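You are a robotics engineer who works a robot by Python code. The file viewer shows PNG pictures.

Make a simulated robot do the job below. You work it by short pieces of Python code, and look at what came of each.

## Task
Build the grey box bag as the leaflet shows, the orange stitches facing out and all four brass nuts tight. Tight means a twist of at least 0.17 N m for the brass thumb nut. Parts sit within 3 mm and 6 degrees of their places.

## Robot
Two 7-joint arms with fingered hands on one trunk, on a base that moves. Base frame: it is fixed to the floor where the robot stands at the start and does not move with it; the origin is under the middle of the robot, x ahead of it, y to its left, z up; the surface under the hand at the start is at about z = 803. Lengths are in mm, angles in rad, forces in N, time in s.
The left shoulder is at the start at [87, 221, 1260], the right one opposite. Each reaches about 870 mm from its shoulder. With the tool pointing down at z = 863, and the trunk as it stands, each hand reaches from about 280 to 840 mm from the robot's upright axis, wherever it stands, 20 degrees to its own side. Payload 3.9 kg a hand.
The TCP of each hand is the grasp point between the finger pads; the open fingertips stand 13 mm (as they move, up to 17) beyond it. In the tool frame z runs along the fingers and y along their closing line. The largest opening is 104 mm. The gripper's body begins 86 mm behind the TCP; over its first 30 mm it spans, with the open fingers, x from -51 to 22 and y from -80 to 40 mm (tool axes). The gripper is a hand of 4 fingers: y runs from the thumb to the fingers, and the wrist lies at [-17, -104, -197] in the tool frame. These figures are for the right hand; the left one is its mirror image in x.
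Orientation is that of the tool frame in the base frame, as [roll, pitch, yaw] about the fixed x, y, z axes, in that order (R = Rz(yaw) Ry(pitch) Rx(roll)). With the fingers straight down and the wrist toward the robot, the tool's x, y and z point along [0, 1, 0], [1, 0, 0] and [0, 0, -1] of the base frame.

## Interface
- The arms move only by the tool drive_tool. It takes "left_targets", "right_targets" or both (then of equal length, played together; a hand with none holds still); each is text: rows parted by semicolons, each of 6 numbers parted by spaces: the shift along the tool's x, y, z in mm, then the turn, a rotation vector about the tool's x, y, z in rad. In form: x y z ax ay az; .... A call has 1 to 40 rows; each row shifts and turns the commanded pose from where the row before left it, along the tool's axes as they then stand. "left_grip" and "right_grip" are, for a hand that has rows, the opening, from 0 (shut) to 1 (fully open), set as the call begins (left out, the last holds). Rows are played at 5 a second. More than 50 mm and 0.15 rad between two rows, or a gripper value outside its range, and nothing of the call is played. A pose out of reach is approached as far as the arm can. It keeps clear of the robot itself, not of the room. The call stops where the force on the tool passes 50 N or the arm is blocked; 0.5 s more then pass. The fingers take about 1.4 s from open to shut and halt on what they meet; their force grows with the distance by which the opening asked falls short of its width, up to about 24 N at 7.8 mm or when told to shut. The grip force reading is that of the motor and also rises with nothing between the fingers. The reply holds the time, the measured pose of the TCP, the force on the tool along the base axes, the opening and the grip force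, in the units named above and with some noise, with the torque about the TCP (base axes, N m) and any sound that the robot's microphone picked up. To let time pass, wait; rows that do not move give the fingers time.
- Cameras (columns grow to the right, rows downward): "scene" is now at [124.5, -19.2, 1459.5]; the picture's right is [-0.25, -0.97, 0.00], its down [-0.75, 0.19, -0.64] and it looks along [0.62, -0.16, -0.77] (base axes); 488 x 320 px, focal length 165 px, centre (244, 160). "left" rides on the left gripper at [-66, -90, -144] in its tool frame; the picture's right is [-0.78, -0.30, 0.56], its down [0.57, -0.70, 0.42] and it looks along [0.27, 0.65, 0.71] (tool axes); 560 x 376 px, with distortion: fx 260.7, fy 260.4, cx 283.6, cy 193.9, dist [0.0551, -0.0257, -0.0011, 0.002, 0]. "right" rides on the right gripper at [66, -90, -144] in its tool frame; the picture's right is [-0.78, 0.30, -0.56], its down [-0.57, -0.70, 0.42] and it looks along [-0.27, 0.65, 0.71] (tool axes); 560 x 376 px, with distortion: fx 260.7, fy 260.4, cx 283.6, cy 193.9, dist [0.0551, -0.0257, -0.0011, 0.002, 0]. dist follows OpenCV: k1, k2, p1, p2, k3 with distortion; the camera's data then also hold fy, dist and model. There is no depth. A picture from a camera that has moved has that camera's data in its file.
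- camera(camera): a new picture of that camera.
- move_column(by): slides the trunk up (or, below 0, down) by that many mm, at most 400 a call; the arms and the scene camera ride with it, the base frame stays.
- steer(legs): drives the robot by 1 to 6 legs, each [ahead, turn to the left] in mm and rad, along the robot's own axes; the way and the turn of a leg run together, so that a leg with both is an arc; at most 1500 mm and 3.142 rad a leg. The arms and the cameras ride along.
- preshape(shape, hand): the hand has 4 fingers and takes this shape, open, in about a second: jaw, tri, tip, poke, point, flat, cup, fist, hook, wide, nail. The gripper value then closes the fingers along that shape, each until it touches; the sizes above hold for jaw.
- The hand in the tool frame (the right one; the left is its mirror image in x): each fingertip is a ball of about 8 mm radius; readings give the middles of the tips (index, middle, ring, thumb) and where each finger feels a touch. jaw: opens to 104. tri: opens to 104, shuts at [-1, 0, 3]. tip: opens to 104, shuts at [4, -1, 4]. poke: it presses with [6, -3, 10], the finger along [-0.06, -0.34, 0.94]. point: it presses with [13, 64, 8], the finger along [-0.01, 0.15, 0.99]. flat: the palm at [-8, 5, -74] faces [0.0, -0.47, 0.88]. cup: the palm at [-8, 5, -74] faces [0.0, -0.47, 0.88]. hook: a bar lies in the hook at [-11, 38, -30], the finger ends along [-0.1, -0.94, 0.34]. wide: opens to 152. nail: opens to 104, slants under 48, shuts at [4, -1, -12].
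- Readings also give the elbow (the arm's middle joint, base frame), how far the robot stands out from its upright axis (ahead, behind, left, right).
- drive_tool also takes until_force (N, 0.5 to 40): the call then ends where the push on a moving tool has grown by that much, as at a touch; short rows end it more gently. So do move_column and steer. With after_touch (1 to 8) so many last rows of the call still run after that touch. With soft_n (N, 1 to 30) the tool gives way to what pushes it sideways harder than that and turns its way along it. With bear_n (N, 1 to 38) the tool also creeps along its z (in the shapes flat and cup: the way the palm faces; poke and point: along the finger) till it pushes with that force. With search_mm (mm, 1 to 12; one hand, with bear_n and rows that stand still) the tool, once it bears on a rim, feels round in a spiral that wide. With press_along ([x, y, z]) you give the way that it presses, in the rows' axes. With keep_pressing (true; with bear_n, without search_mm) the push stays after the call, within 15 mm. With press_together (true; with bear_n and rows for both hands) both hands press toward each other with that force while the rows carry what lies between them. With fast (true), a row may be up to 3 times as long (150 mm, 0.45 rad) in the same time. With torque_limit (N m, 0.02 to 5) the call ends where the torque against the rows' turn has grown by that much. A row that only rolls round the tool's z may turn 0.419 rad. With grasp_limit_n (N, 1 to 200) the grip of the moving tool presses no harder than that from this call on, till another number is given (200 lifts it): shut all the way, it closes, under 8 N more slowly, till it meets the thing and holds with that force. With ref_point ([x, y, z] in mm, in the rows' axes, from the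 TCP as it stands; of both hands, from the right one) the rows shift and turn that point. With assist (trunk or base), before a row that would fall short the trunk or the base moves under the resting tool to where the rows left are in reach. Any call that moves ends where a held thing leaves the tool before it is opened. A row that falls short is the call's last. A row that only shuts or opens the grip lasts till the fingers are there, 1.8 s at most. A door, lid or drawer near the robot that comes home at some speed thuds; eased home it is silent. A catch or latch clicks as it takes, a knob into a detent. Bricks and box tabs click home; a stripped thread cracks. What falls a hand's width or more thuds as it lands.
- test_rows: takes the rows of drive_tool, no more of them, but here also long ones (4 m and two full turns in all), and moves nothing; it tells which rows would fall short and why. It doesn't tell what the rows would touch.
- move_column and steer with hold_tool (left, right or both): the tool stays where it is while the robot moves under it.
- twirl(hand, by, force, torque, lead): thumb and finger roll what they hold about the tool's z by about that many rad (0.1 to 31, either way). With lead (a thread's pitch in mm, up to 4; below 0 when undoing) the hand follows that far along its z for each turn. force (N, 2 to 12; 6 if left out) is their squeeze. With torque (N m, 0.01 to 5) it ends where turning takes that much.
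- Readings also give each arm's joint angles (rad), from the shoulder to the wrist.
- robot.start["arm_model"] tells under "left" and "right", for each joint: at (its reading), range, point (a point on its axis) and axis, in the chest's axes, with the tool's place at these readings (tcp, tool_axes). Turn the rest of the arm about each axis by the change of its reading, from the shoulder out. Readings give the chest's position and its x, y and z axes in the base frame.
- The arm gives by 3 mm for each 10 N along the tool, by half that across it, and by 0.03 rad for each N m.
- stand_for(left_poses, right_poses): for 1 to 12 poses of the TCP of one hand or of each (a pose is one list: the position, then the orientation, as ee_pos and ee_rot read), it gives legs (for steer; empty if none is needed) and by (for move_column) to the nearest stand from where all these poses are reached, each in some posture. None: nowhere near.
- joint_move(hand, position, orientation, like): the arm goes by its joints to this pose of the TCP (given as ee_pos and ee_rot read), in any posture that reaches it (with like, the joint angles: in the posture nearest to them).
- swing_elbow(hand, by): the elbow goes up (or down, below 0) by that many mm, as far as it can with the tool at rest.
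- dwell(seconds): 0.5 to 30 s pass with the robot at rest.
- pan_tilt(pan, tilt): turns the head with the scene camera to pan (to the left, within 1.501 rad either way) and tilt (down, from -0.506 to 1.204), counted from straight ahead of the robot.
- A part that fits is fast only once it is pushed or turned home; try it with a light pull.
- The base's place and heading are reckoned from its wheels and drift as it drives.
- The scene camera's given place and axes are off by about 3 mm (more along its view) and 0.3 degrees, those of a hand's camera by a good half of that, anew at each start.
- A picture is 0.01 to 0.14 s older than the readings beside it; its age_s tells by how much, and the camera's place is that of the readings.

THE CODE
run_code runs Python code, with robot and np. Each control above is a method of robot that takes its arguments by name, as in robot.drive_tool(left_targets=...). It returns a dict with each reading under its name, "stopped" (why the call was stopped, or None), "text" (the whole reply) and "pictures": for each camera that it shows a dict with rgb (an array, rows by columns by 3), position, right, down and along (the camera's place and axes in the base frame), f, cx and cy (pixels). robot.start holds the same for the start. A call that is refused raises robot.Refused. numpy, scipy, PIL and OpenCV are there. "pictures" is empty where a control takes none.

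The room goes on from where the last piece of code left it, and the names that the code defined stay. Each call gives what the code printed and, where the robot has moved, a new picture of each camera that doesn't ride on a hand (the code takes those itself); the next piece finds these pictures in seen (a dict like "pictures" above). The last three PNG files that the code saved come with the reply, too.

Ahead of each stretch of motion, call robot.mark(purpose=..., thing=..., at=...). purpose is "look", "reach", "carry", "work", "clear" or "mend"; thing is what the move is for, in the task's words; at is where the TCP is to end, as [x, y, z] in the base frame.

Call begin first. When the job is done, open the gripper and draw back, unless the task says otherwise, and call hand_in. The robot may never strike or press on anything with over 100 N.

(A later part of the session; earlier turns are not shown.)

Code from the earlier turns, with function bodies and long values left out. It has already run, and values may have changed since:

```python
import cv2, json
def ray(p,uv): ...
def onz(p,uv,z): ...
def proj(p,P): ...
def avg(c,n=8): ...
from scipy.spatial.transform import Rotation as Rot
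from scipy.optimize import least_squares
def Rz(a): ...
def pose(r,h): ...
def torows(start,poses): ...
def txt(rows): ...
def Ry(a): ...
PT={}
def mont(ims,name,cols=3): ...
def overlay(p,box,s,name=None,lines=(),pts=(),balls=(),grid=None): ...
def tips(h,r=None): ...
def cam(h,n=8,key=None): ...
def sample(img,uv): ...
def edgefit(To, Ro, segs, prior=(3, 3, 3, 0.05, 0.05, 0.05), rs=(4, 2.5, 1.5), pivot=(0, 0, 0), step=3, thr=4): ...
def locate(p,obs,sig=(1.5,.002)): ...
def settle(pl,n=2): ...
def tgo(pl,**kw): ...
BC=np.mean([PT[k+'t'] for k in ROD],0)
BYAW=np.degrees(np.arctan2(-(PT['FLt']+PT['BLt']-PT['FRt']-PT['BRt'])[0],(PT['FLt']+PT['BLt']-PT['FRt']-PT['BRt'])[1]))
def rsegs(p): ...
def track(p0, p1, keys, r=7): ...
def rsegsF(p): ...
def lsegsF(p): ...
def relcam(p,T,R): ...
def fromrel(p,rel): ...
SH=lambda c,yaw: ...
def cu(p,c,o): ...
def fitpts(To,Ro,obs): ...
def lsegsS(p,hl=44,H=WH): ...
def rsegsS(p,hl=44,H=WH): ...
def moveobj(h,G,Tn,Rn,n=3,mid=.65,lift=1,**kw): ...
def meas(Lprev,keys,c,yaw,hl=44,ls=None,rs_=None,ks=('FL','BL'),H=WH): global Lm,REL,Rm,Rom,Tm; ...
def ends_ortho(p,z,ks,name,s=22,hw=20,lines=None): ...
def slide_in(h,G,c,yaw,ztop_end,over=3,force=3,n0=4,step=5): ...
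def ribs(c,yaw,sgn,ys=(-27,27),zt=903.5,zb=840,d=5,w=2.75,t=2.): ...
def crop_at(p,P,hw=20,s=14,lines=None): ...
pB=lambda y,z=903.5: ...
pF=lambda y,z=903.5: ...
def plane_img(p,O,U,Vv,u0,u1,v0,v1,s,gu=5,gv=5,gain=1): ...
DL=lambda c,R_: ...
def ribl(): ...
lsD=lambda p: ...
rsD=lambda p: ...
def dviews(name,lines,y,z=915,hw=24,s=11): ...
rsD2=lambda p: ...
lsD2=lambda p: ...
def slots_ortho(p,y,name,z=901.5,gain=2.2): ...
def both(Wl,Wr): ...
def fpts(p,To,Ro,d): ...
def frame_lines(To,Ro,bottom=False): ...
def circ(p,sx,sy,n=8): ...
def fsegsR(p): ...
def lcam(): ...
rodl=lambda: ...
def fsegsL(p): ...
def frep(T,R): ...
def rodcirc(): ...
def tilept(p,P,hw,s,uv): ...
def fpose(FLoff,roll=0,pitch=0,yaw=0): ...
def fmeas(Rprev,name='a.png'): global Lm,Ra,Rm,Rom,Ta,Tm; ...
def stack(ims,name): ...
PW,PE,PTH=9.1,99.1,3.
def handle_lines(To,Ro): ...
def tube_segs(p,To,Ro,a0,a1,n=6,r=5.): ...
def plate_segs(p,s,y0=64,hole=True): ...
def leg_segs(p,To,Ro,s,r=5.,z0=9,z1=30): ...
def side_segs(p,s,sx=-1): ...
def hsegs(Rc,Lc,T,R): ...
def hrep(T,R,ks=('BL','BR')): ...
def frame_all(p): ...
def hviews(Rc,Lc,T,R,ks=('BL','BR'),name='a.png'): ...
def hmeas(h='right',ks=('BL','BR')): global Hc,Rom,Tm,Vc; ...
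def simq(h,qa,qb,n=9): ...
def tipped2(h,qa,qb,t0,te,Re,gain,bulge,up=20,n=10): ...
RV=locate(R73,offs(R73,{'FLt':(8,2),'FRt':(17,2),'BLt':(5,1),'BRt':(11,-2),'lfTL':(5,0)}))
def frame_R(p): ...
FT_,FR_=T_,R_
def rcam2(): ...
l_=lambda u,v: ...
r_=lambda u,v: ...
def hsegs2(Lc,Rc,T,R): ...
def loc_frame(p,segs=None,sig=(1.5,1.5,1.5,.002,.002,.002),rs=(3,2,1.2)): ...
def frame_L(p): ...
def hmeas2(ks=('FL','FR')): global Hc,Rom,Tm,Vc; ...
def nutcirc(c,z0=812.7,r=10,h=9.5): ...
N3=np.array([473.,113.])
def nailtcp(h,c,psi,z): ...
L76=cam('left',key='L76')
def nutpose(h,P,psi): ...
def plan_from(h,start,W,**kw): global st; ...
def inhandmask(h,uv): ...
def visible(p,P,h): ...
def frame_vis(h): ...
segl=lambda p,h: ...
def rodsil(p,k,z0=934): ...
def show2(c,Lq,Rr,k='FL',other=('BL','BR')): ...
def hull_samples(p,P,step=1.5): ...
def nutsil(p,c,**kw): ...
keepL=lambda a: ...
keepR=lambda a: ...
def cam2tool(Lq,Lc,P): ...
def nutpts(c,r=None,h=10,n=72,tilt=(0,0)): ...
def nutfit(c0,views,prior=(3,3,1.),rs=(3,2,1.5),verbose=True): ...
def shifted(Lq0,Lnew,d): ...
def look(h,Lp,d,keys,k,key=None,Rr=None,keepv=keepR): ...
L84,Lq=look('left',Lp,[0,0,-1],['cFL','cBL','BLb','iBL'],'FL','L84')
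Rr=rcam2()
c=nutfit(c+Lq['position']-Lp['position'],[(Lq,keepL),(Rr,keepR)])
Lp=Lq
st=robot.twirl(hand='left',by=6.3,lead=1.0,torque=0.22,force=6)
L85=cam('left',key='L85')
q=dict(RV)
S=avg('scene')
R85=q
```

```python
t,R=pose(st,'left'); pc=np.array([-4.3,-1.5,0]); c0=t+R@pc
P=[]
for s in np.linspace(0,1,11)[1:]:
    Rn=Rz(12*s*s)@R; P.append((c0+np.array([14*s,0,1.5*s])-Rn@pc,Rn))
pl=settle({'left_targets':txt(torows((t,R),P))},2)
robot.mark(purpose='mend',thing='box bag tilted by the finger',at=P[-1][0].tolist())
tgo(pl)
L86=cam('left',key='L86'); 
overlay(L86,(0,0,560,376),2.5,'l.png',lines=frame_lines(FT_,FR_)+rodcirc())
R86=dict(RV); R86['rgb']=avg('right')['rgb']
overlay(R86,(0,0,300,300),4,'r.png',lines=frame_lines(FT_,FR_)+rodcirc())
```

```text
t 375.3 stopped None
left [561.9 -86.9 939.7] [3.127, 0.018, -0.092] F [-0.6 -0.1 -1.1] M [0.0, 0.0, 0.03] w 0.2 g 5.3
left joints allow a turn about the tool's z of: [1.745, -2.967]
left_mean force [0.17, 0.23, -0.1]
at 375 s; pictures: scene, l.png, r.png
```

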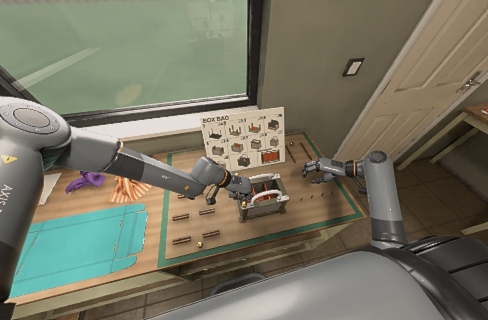

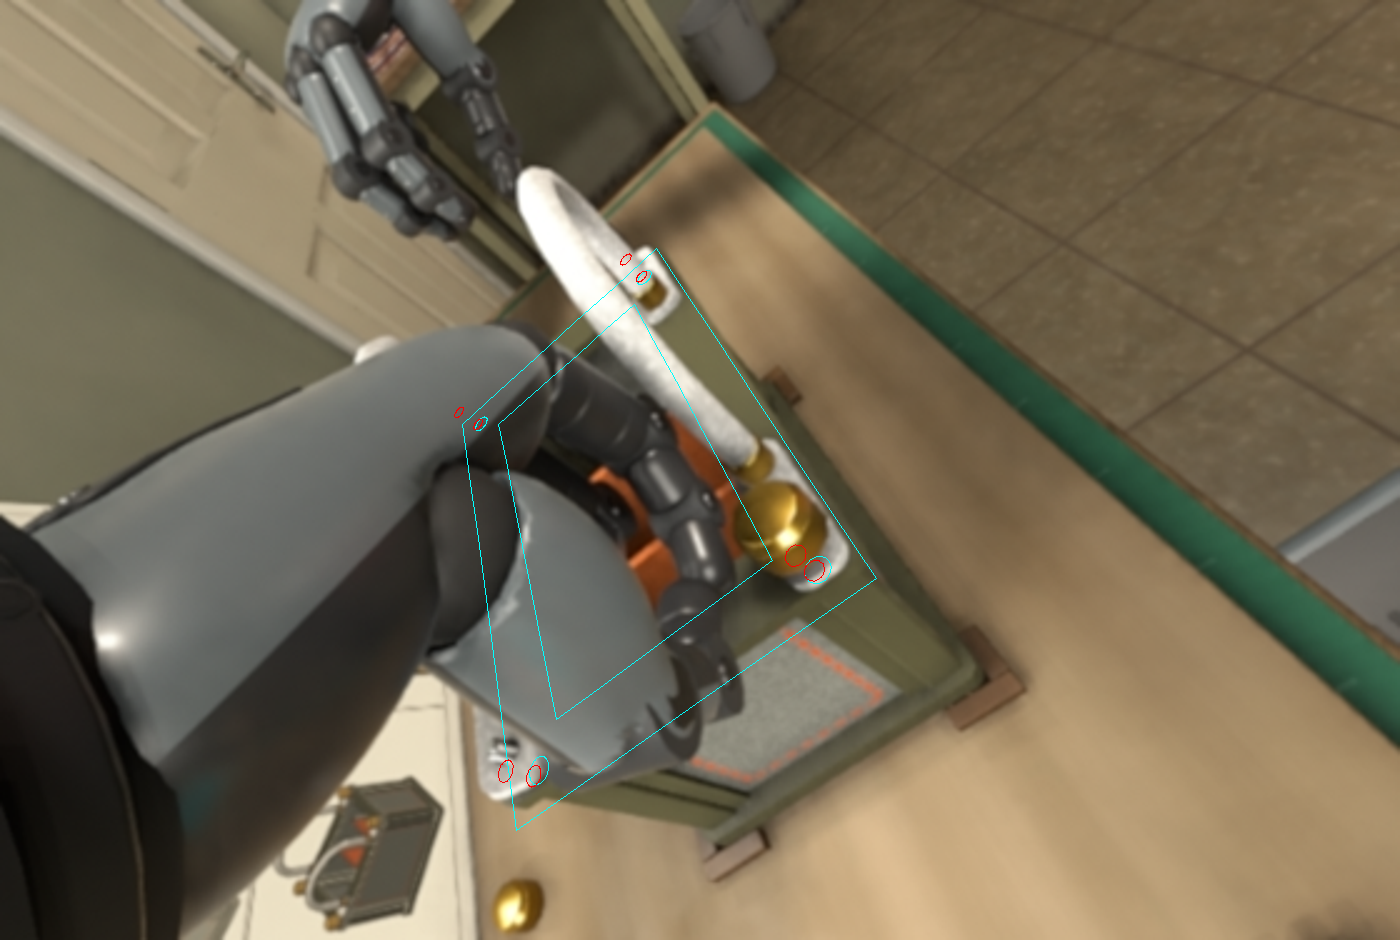

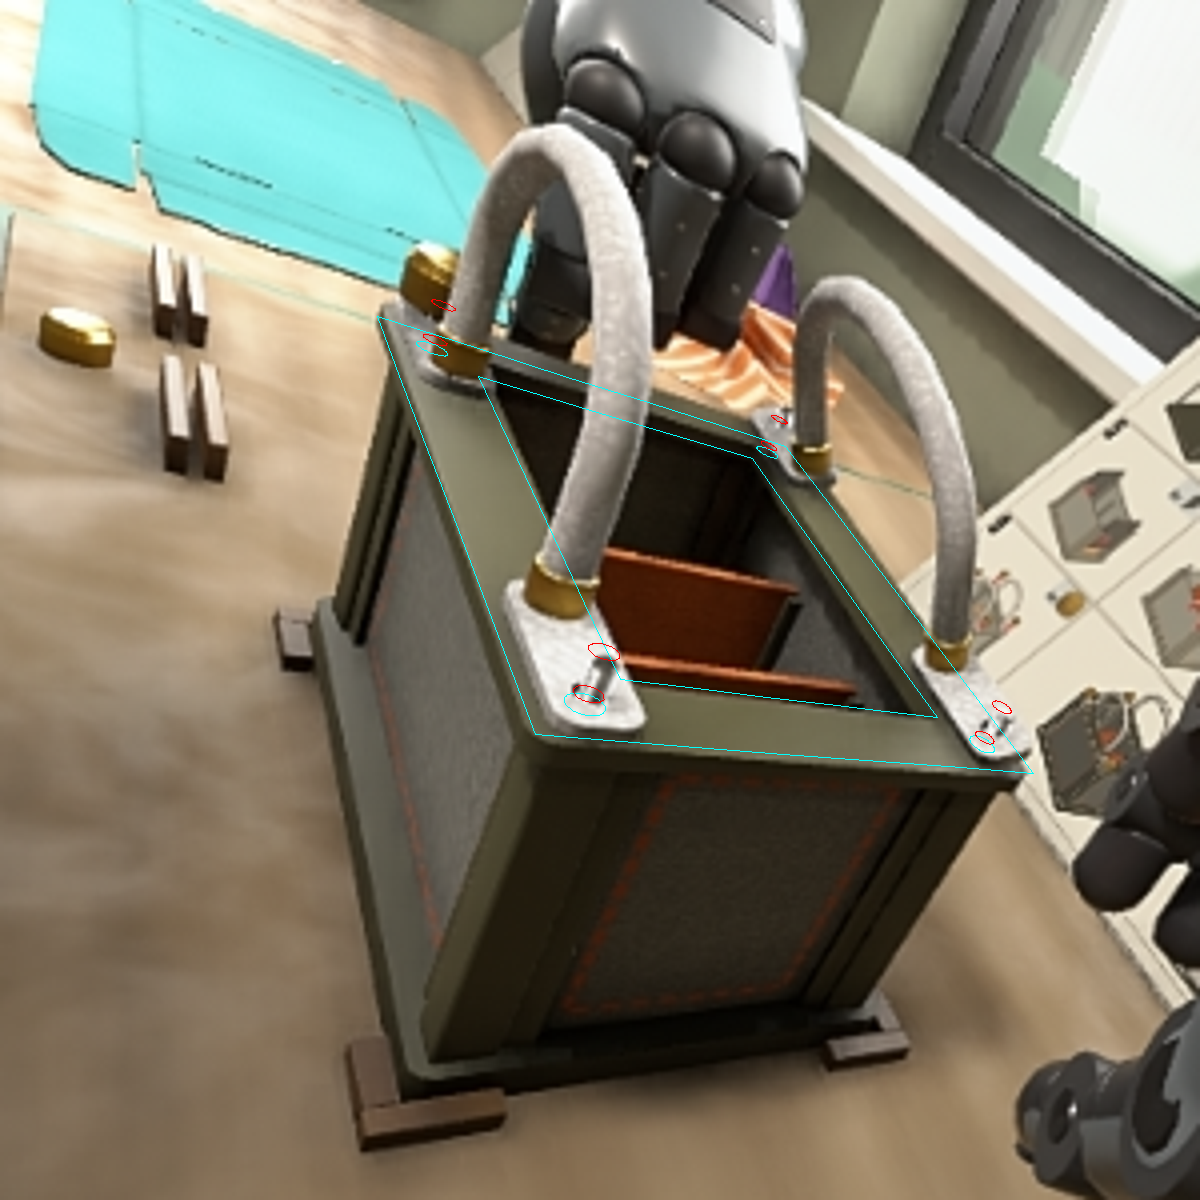

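```python
PT['rackA']=np.array([505,32,820.]); PT['N3c']=np.r_[N3,818]; PT['brFR']=onz(RV,np.array([[95,280.]]),816); PT['brBR']=onz(RV,np.array([[216,263.]]),816); PT['lf2']=onz(RV,np.array([[0,0.]]),816)
KS=['rackA','N3c','brFR','brBR','lfTL']
def rcam3():
    q=dict(RV); q['rgb']=avg('right')['rgb']; return locate(q,track(RV,q,KS),sig=(.5,.0007))
R86=rcam3()
mont([overlay(Rr,(85,45,135,105),12),overlay(R86,(85,45,135,105),12),overlay(L86,(280,170,350,245),9)],'a.png',3)
mont([overlay(Rr,(50,120,270,320),4),overlay(R86,(50,120,270,320),4)],'b.png',2)
segs=frame_vis(None)(R86)
T_,R_,x,res=edgefit(FT_,FR_,segs,rs=(3,2,1.2)); print(T_-FT_,Rot.from_matrix(R_@FR_.T).as_rotvec()*57.3,res)
T0_,R0__,x,res=edgefit(FT_,FR_,frame_vis(None)(Rr),rs=(3,2,1.2)); print(T0_-FT_,Rot.from_matrix(R0__@FR_.T).as_rotvec()*57.3,res)
overlay(R86,(80,50,280,220),6,'r.png',lines=frame_lines(T_,R_))
```

```text
tracked ['rackA', 'N3c', 'brFR', 'brBR', 'lfTL']
locate [-0.04  0.02  0.03 -0.06  0.01  0.13] [0.05 0.05 0.05 0.18 0.07]
[ 0.29 -3.62  0.88] [-0.11 -0.98 -1.4 ] [(14, -0.06), (5, 0.28), (13, -0.08), (10, 0.03), (3, 0.03), (6, -0.31), (21, 0.33), (24, -0.23)]
[ 0.15  0.37 -0.34] [0.05 0.08 0.  ] [(15, -0.0), (5, 0.05), (13, -0.01), (10, -0.01), (3, -0.08), (6, 0.0), (20, -0.02), (4, -0.02), (4, 0.04), (23, 0.02)]
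at 375 s; pictures: a.png, b.png, r.png
```

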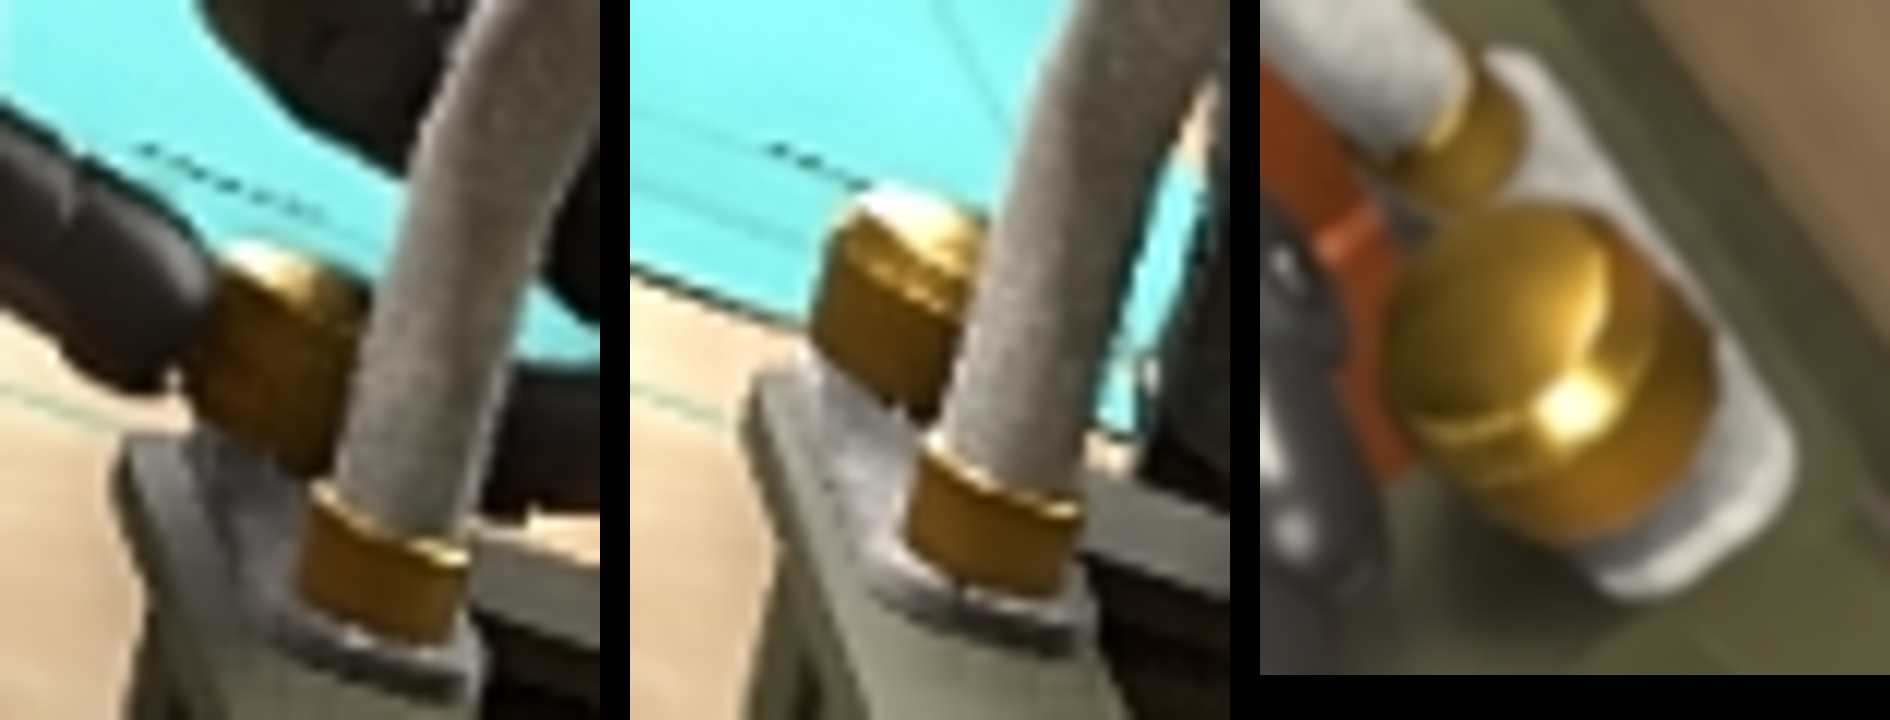

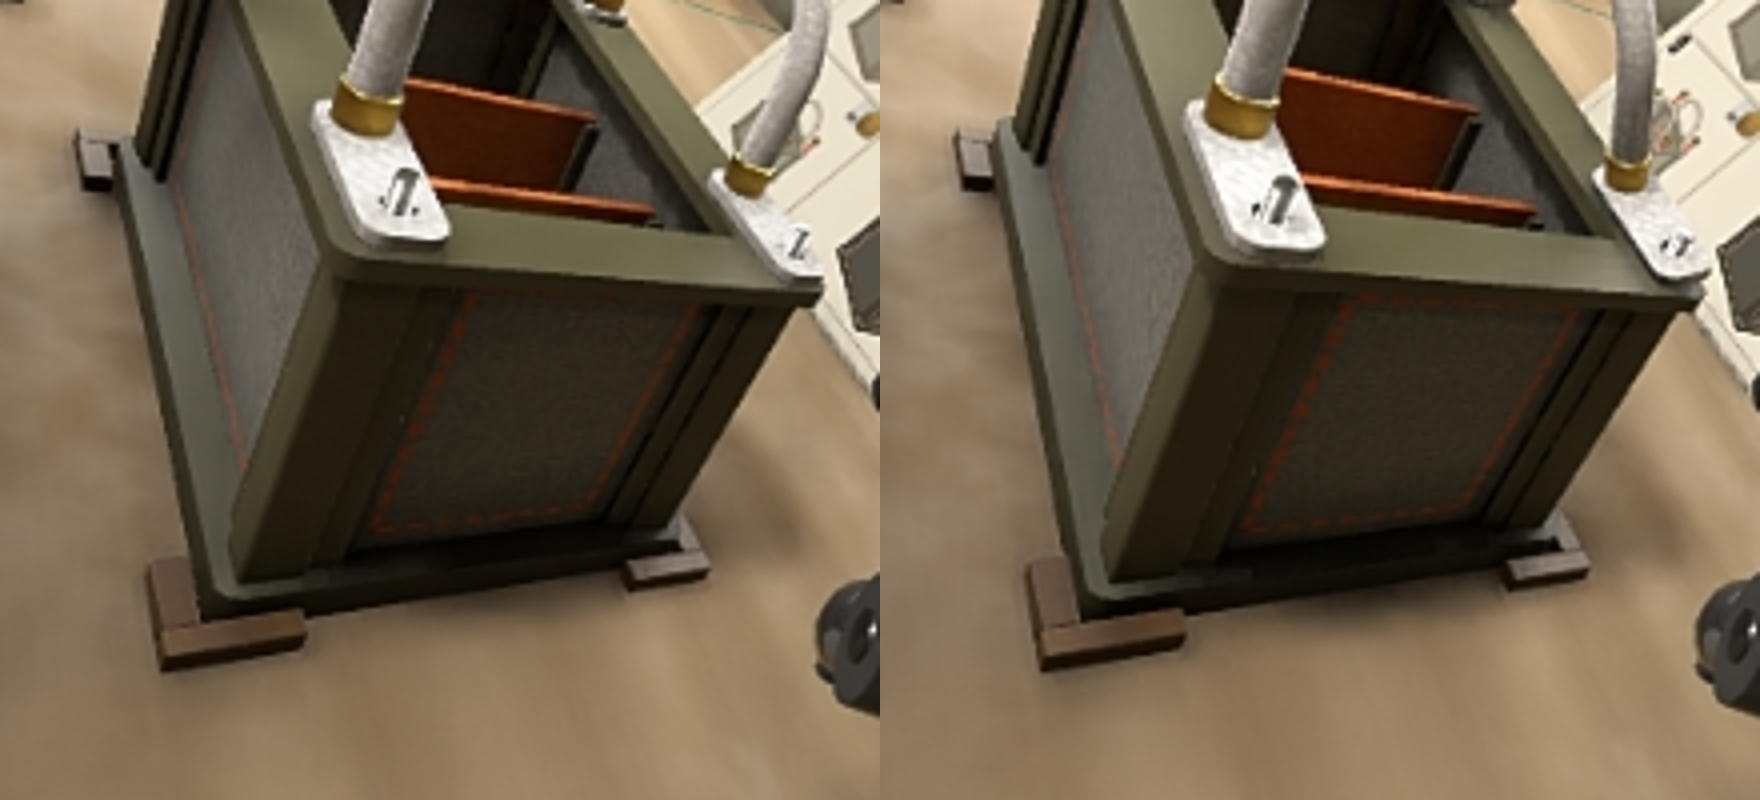

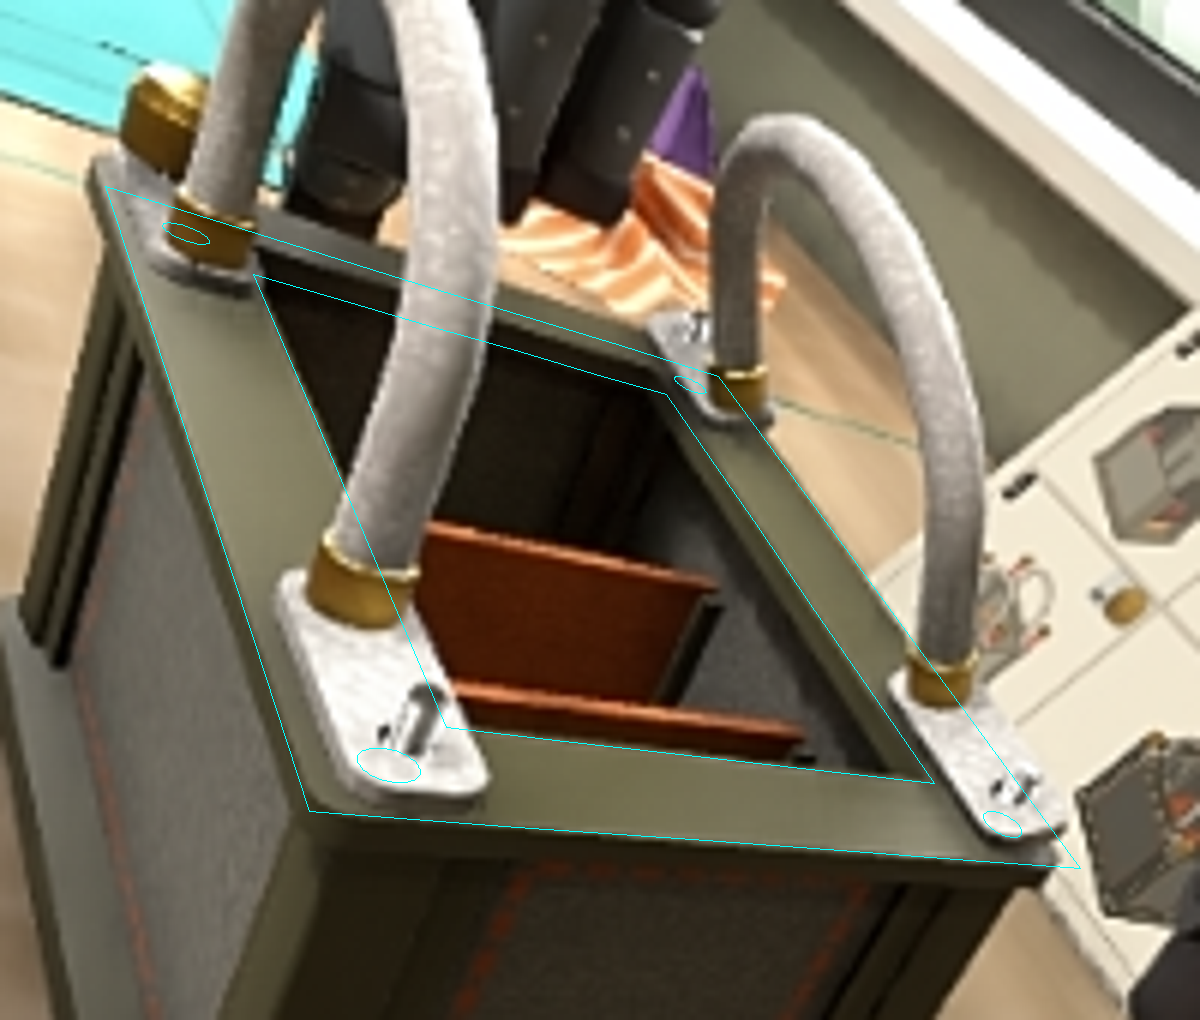

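```python
L86=cam('left',n=16,key='L86')
mont([overlay(L86,(350,230,430,310),10),overlay(L86,(260,295,340,375),10),overlay(R86,(60,135,100,175),20),overlay(Rr,(60,135,100,175),20)],'a.png',2)
print(BC if np.ndim(BC)<=1 else BC.shape, FT_, BYAW)
print([k for k in PT])
overlay(L76,(260,60,440,140),8,'b.png')
```

```text
[ 584.38 -173.65  943.06] [ 583.79 -174.9   930.08] -2.0452358561619377
['h1R', 'h1L', 'h2L', 'h2R', 'frBL', 'frFL', 'P1', 'P2', 'P3', 'P4', 'FLt', 'FRt', 'BLt', 'BRt', 'FLf', 'FRf', 'BLf', 'BRf', 'W2R', 'W2L', 'W1R', 'W1L', 'S1R', 'S1L', 'lfTL', 'lfTR', 'frFR', 'rRA', 'rRB', 'rLA', 'rLB', 'fRA', 'fRB', 'fLA', 'fLB', 'FLp', 'FRp', 'BLp', 'BRp', 'FLq', 'jFL', 'iBR', 'iFL', 'iBL', 'iFR', 'jFR', 'cFL', 'cFR', 'cBL', 'cBR', 'BLb', 'BRb', 'FLb', 'FRb', 'rackA', 'N3c', 'brFR', 'brBR', 'lf2']
at 375 s; pictures: a.png, b.png
```

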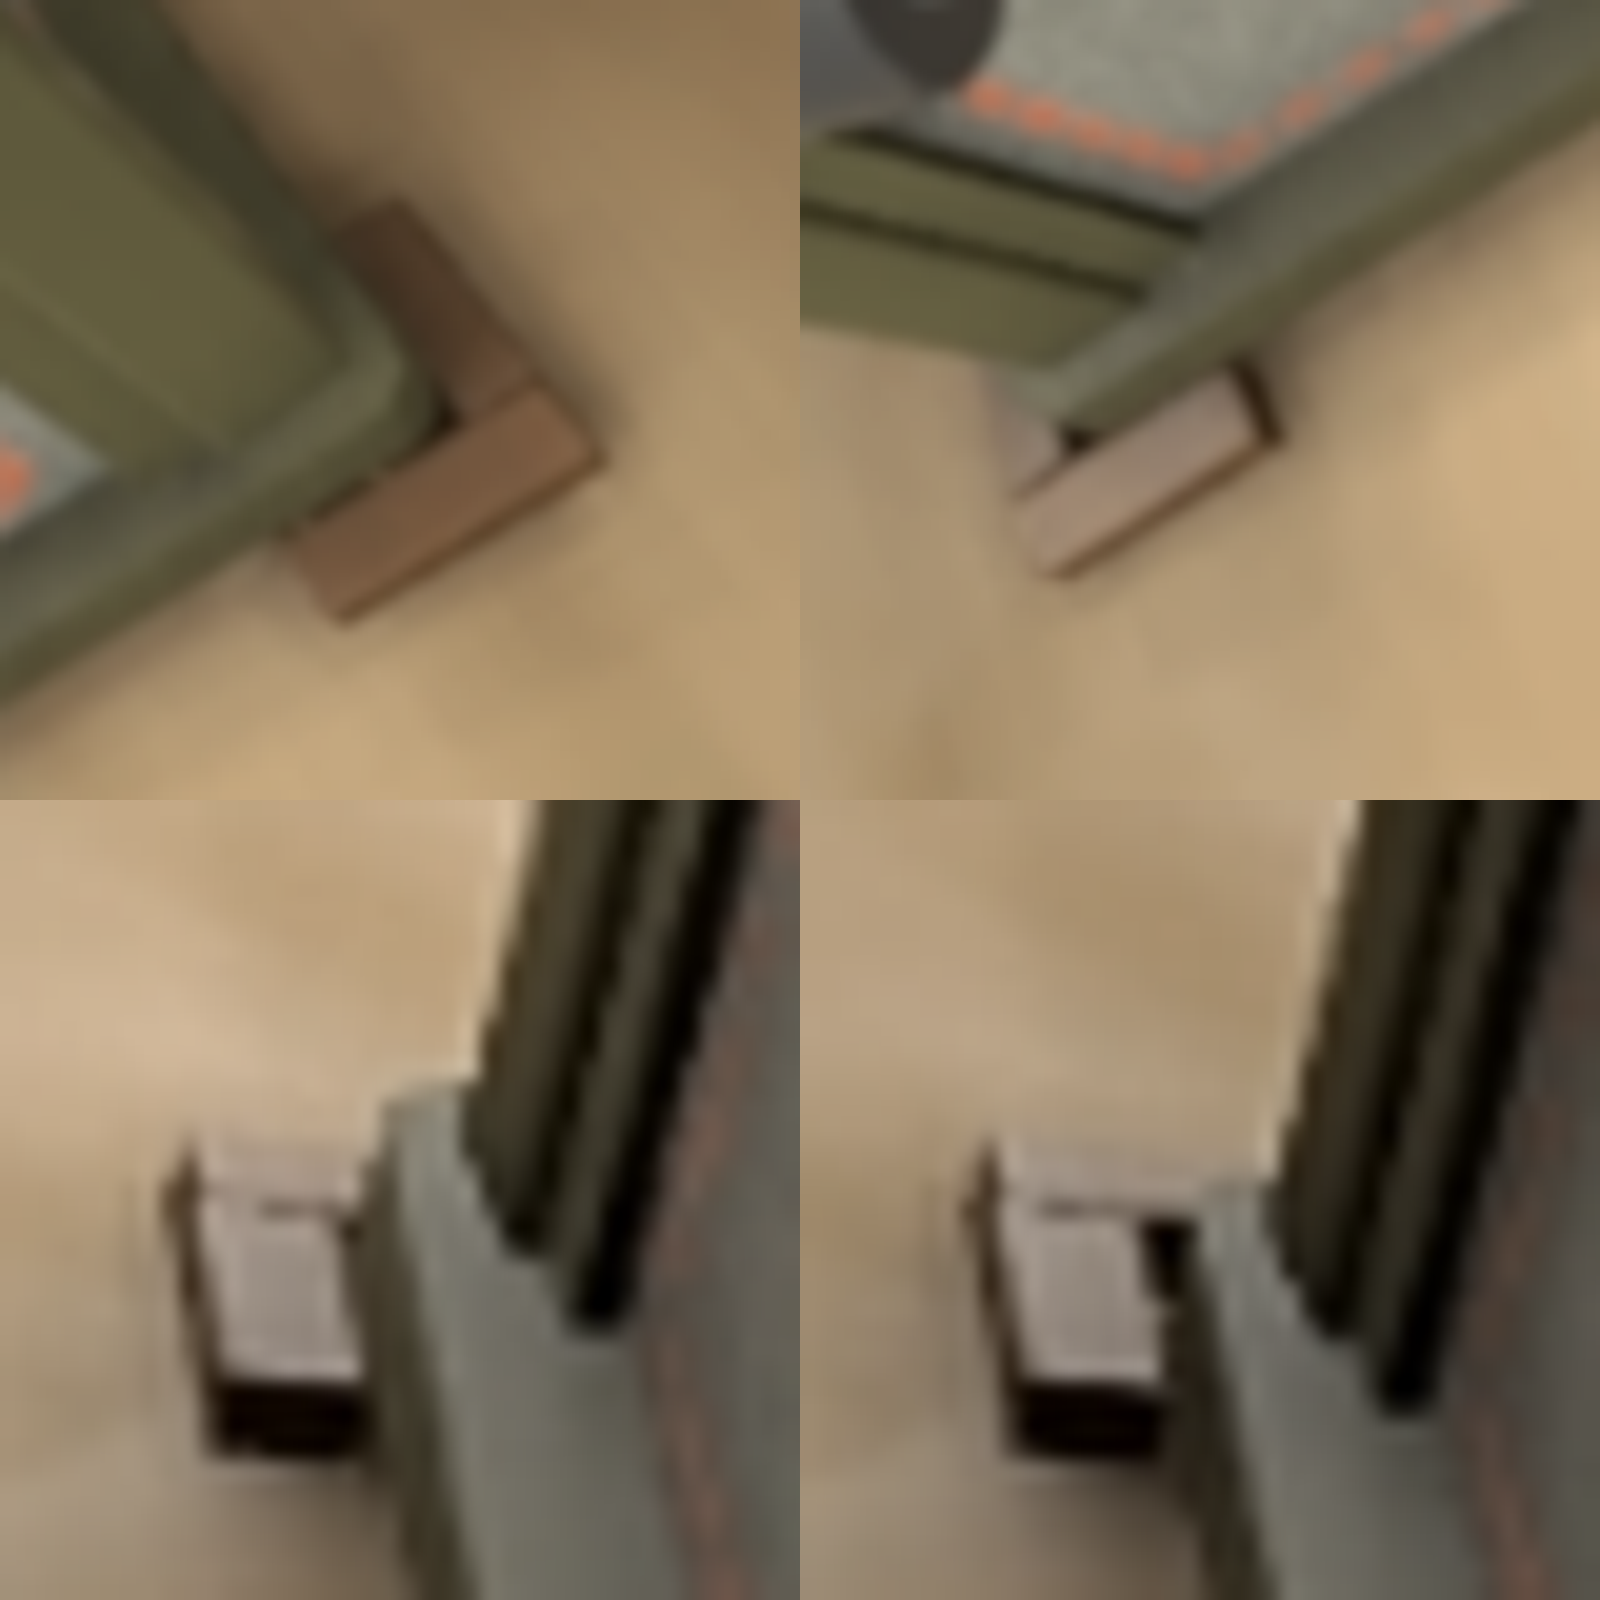

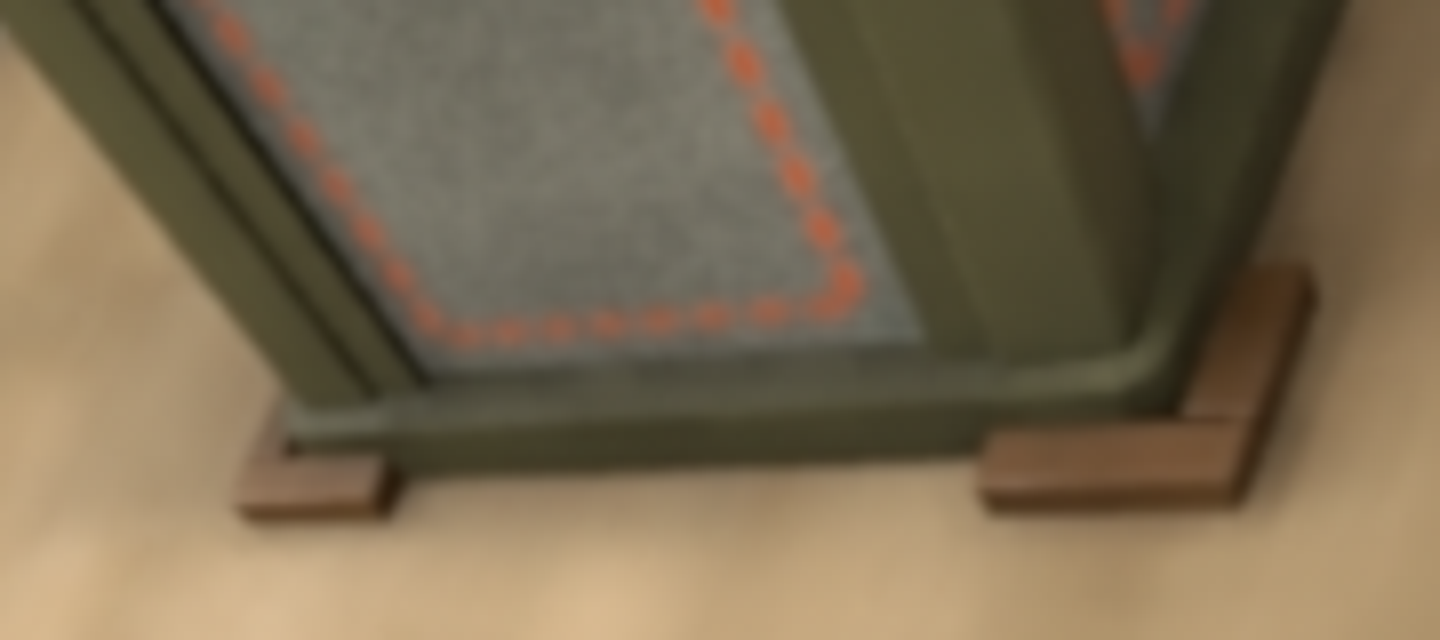

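```python
def onplane(p,uv,P0,n):
    d=ray(p,np.array(uv,float).reshape(-1,2)); o=p['position']; s=((P0-o)@n)/(d@n); return o+d*s[:,None]
ex,ey,ez=FR_.T
Rb=Rr  # before the tilt
pts={}
# right wall stitches (plane y=-88), front wall stitches (plane x=-53), base corners (z=821), frame corners
for k,uv in {'s1':(143,250),'s2':(198,243),'s3':(166,193),'s4':(222,196)}.items(): pts[k]=onplane(Rb,uv,FT_-90*ey,ey)[0]
for k,uv in {'b1':(81.5,155),'b2':(104,267),'b3':(219,253)}.items(): pts[k]=onz(Rb,np.array([uv],float),821)
for k,uv in {'f1':(136,184),'f2':(254,191)}.items(): pts[k]=onz(Rb,np.array([uv],float),930)
pts['d1']=onz(Rb,np.array([[197,150.]]),905); pts['p1']=onz(Rb,np.array([[90,165.]]),821)
print({k:np.round(v,1) for k,v in pts.items()})
def track2(p0,p1,P,r=5,sr=7,pred=None):
    g0=cv2.cvtColor(p0['rgb'],cv2.COLOR_RGB2GRAY).astype(np.float32); g1=cv2.cvtColor(p1['rgb'],cv2.COLOR_RGB2GRAY).astype(np.float32)
    u0=proj(p0,P)[0]; u1=proj(p1,P if pred is None else pred)[0]; s=np.arange(-r,r+.1,.25); s2=np.arange(-r-sr,r+sr+.1,.25)
    A=sample(g0,u0+np.stack(np.meshgrid(s,s),-1)); B=sample(g1,u1+np.stack(np.meshgrid(s2,s2),-1))
    M=cv2.matchTemplate(B,A,cv2.TM_CCOEFF_NORMED); _,mx,_,loc=cv2.minMaxLoc(M); return u1+np.array(loc)*.25-sr,mx
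obs={k:track2(Rb,R86,P,r=4 if k[0]=='b' else 6) for k,P in pts.items()}
print({k:(np.round(o[0]-proj(R86,pts[k])[0],2),round(o[1],2)) for k,o in obs.items()})
piv=np.array([584,-175,812.7])
mv=lambda x,P:(np.asarray(P)-piv)@Rot.from_rotvec(x[3:]).as_matrix().T+piv+x[:3]
ks=[k for k in obs if obs[k][1]>.8]
f=lambda x:np.concatenate([(proj(R86,mv(x,pts[k]))[0]-obs[k][0])/.3 for k in ks])
xb=least_squares(f,np.zeros(6),loss='soft_l1',x_scale=[1,1,1,.01,.01,.01]).x; print(xb*[1,1,1,57.3,57.3,57.3],np.round(f(xb)*.3,1))
for nm,sx,sy in (('FL',-1,1),('FR',-1,-1),('BL',1,1),('BR',1,-1)):
    P=np.r_[(FT_+FR_@[sx*65,sy*100,0])[:2],812.7]; print(nm,'base corner moved',np.round(mv(xb,P)-P,1),'rod tip',np.round(mv(xb,PT[nm+'t']),1))
Tn=mv(xb,FT_); Rn=Rot.from_rotvec(xb[3:]).as_matrix()@FR_
overlay(R86,(80,50,280,220),6,'r.png',lines=frame_lines(Tn,Rn))
overlay(L86,(160,60,440,370),3.5,'l.png',lines=frame_lines(Tn,Rn))
```

```text
{'s1': array([ 549.1, -263.9,  837.9]), 's2': array([ 609.4, -266. ,  841.1]), 's3': array([ 547.9, -263.7,  915.1]), 's4': array([ 607.8, -265.8,  915.6]), 'b1': array([526.7, -71.7, 821. ]), 'b2': array([ 518.4, -265. ,  821. ]), 'b3': array([ 646.4, -270.8,  821. ]), 'f1': array([ 516.9, -272.3,  930. ]), 'f2': array([ 641.5, -272.4,  930. ]), 'd1': array([ 630.4, -153.3,  905. ]), 'p1': array([532.8, -93.7, 821. ])}
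{'s1': (array([-1.75,  0.25]), 0.96), 's2': (array([-0.75,  0.25]), 0.99), 's3': (array([-1.25,  1.25]), 0.89), 's4': (array([1. , 1.5]), 0.99), 'b1': (array([ 0.  , -3.25]), 0.78), 'b2': (array([-1.25,  0.25]), 0.93), 'b3': (array([-0.5, -0.5]), 0.94), 'f1': (array([-1.5 ,  1.75]), 0.97), 'f2': (array([0.25, 0.25]), 0.9), 'd1': (array([ 0.75, -1.75]), 0.96), 'p1': (array([-0.25, -4.  ]), 0.99)}
[-1.48 -0.09  3.78  1.68 -0.28 -0.07] [ 0.5 -0.1  0.1 -0.2  0.4 -0.  -0.9 -0.5 -0.5 -0.3 -0.   0.2 -0.2  0.3
  0.4  0.9  0.  -0.1 -0.1  0.4]
FL base corner moved [-1.4 -0.1  6.5] rod tip [532.5 -87.9 949.4]
FR base corner moved [-1.6  0.   0.6] rod tip [ 526.  -263.6  944. ]
BL base corner moved [-1.4 -0.2  7. ] rod tip [638.5 -91.2 949.5]
BR base corner moved [-1.6 -0.1  1.1] rod tip [ 632.1 -267.5  944.3]
at 375 s; pictures: r.png, l.png
```

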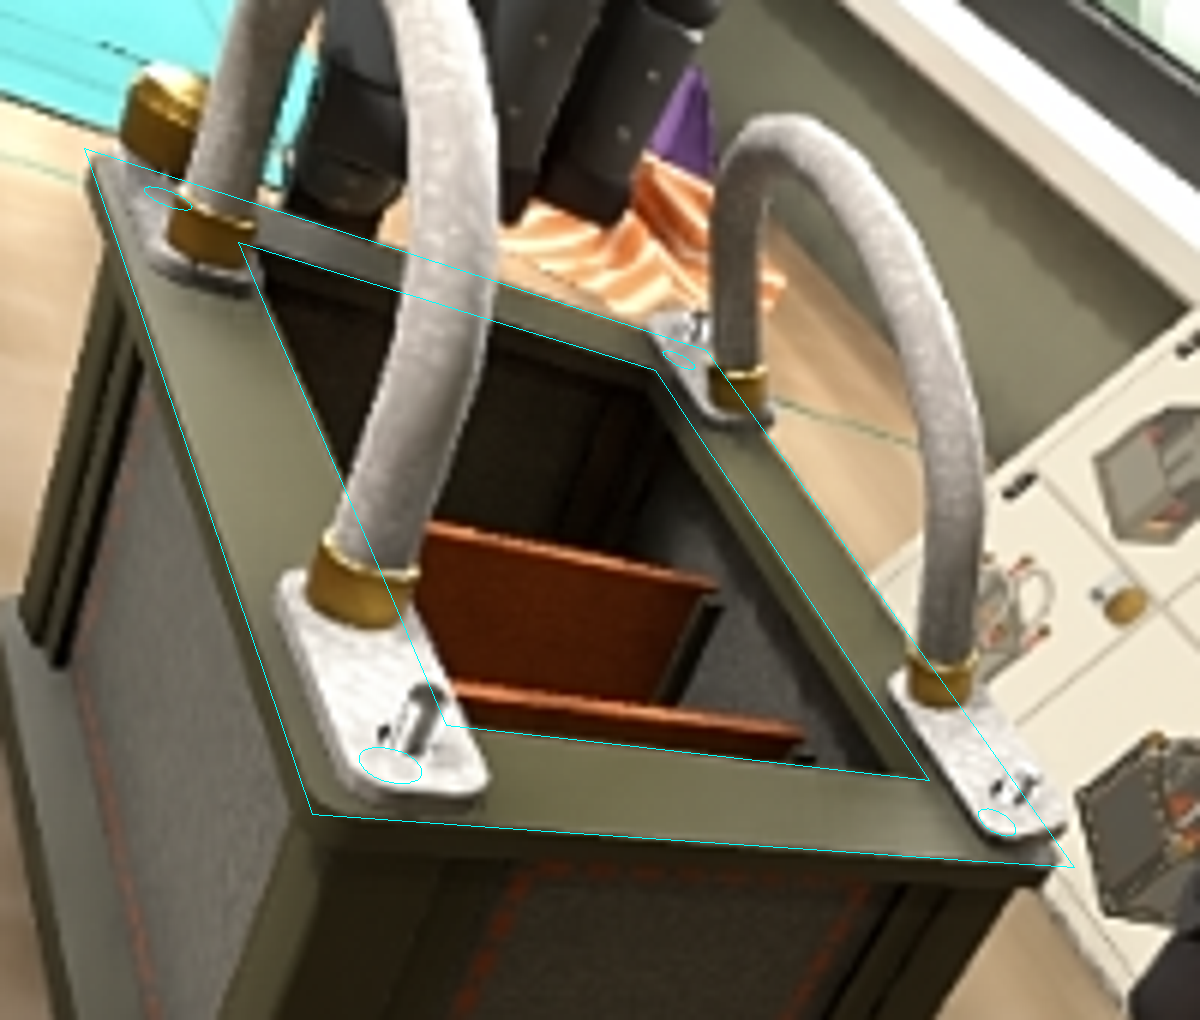

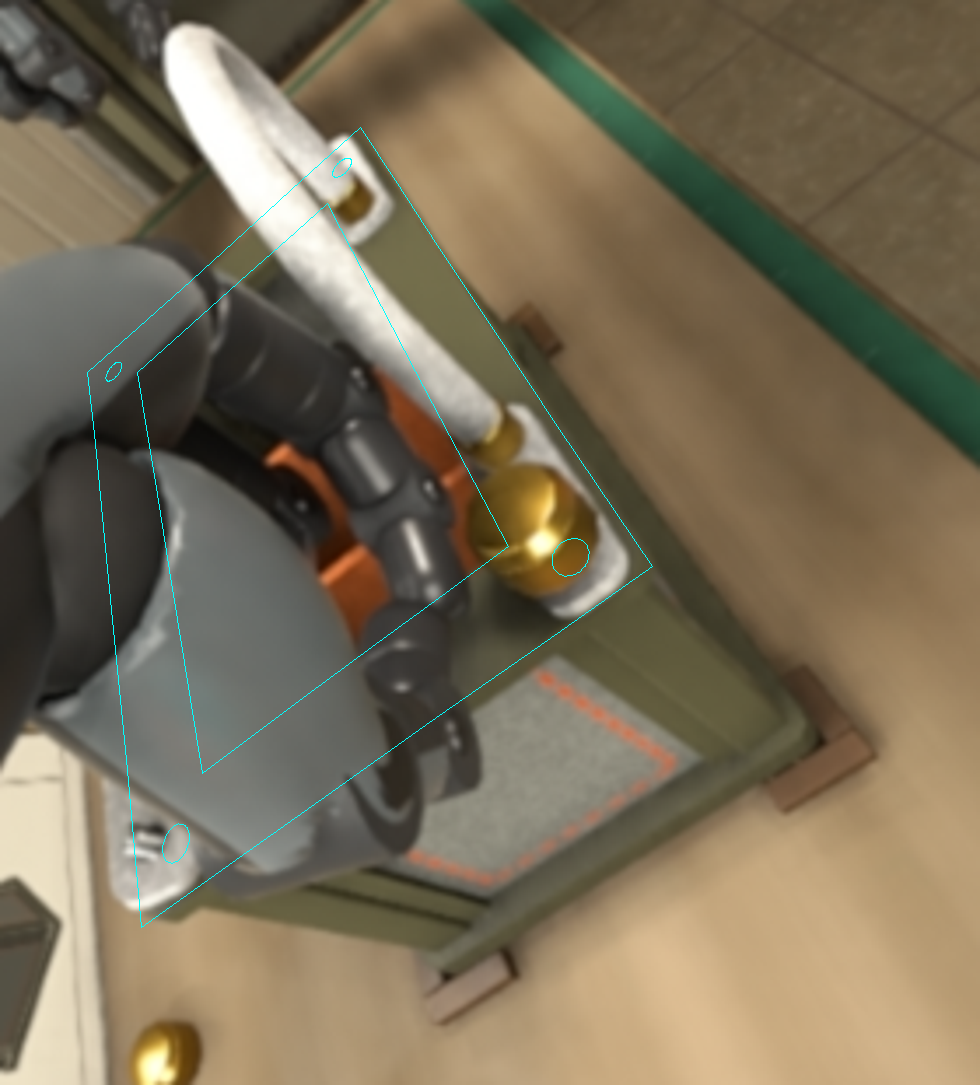

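```python
def hl(Tn,Rn,sx,tilt,dy=0):
    # handle on the frame, tilted about its plate edge (deg, + = top toward +x)
    e=np.array([np.sign(tilt)*PW,0,0]); Rt=Ry(tilt)
    To=Tn+Rn@(np.array([sx*53,dy,0])+e-Rt@e+Rt@[0,0,4]); return handle_lines(To,Rn@Rt)
print(PW,PE,Ry(10))
ims=[overlay(R86,(170,55,280,200),5,lines=hl(Tn,Rn,1,a)) for a in (0,-10,-16)]
mont(ims,'a.png')
S=avg('scene',16); overlay(S,(200,150,300,230),12,'s.png',lines=hl(Tn,Rn,1,-14)+hl(Tn,Rn,-1,0))
overlay(R86,(80,20,190,200),5,'r.png',lines=hl(Tn,Rn,-1,0))
```

```text
9.1 99.1 [[ 0.98  0.    0.17]
 [ 0.    1.    0.  ]
 [-0.17  0.    0.98]]
at 375 s; pictures: a.png, s.png, r.png
```

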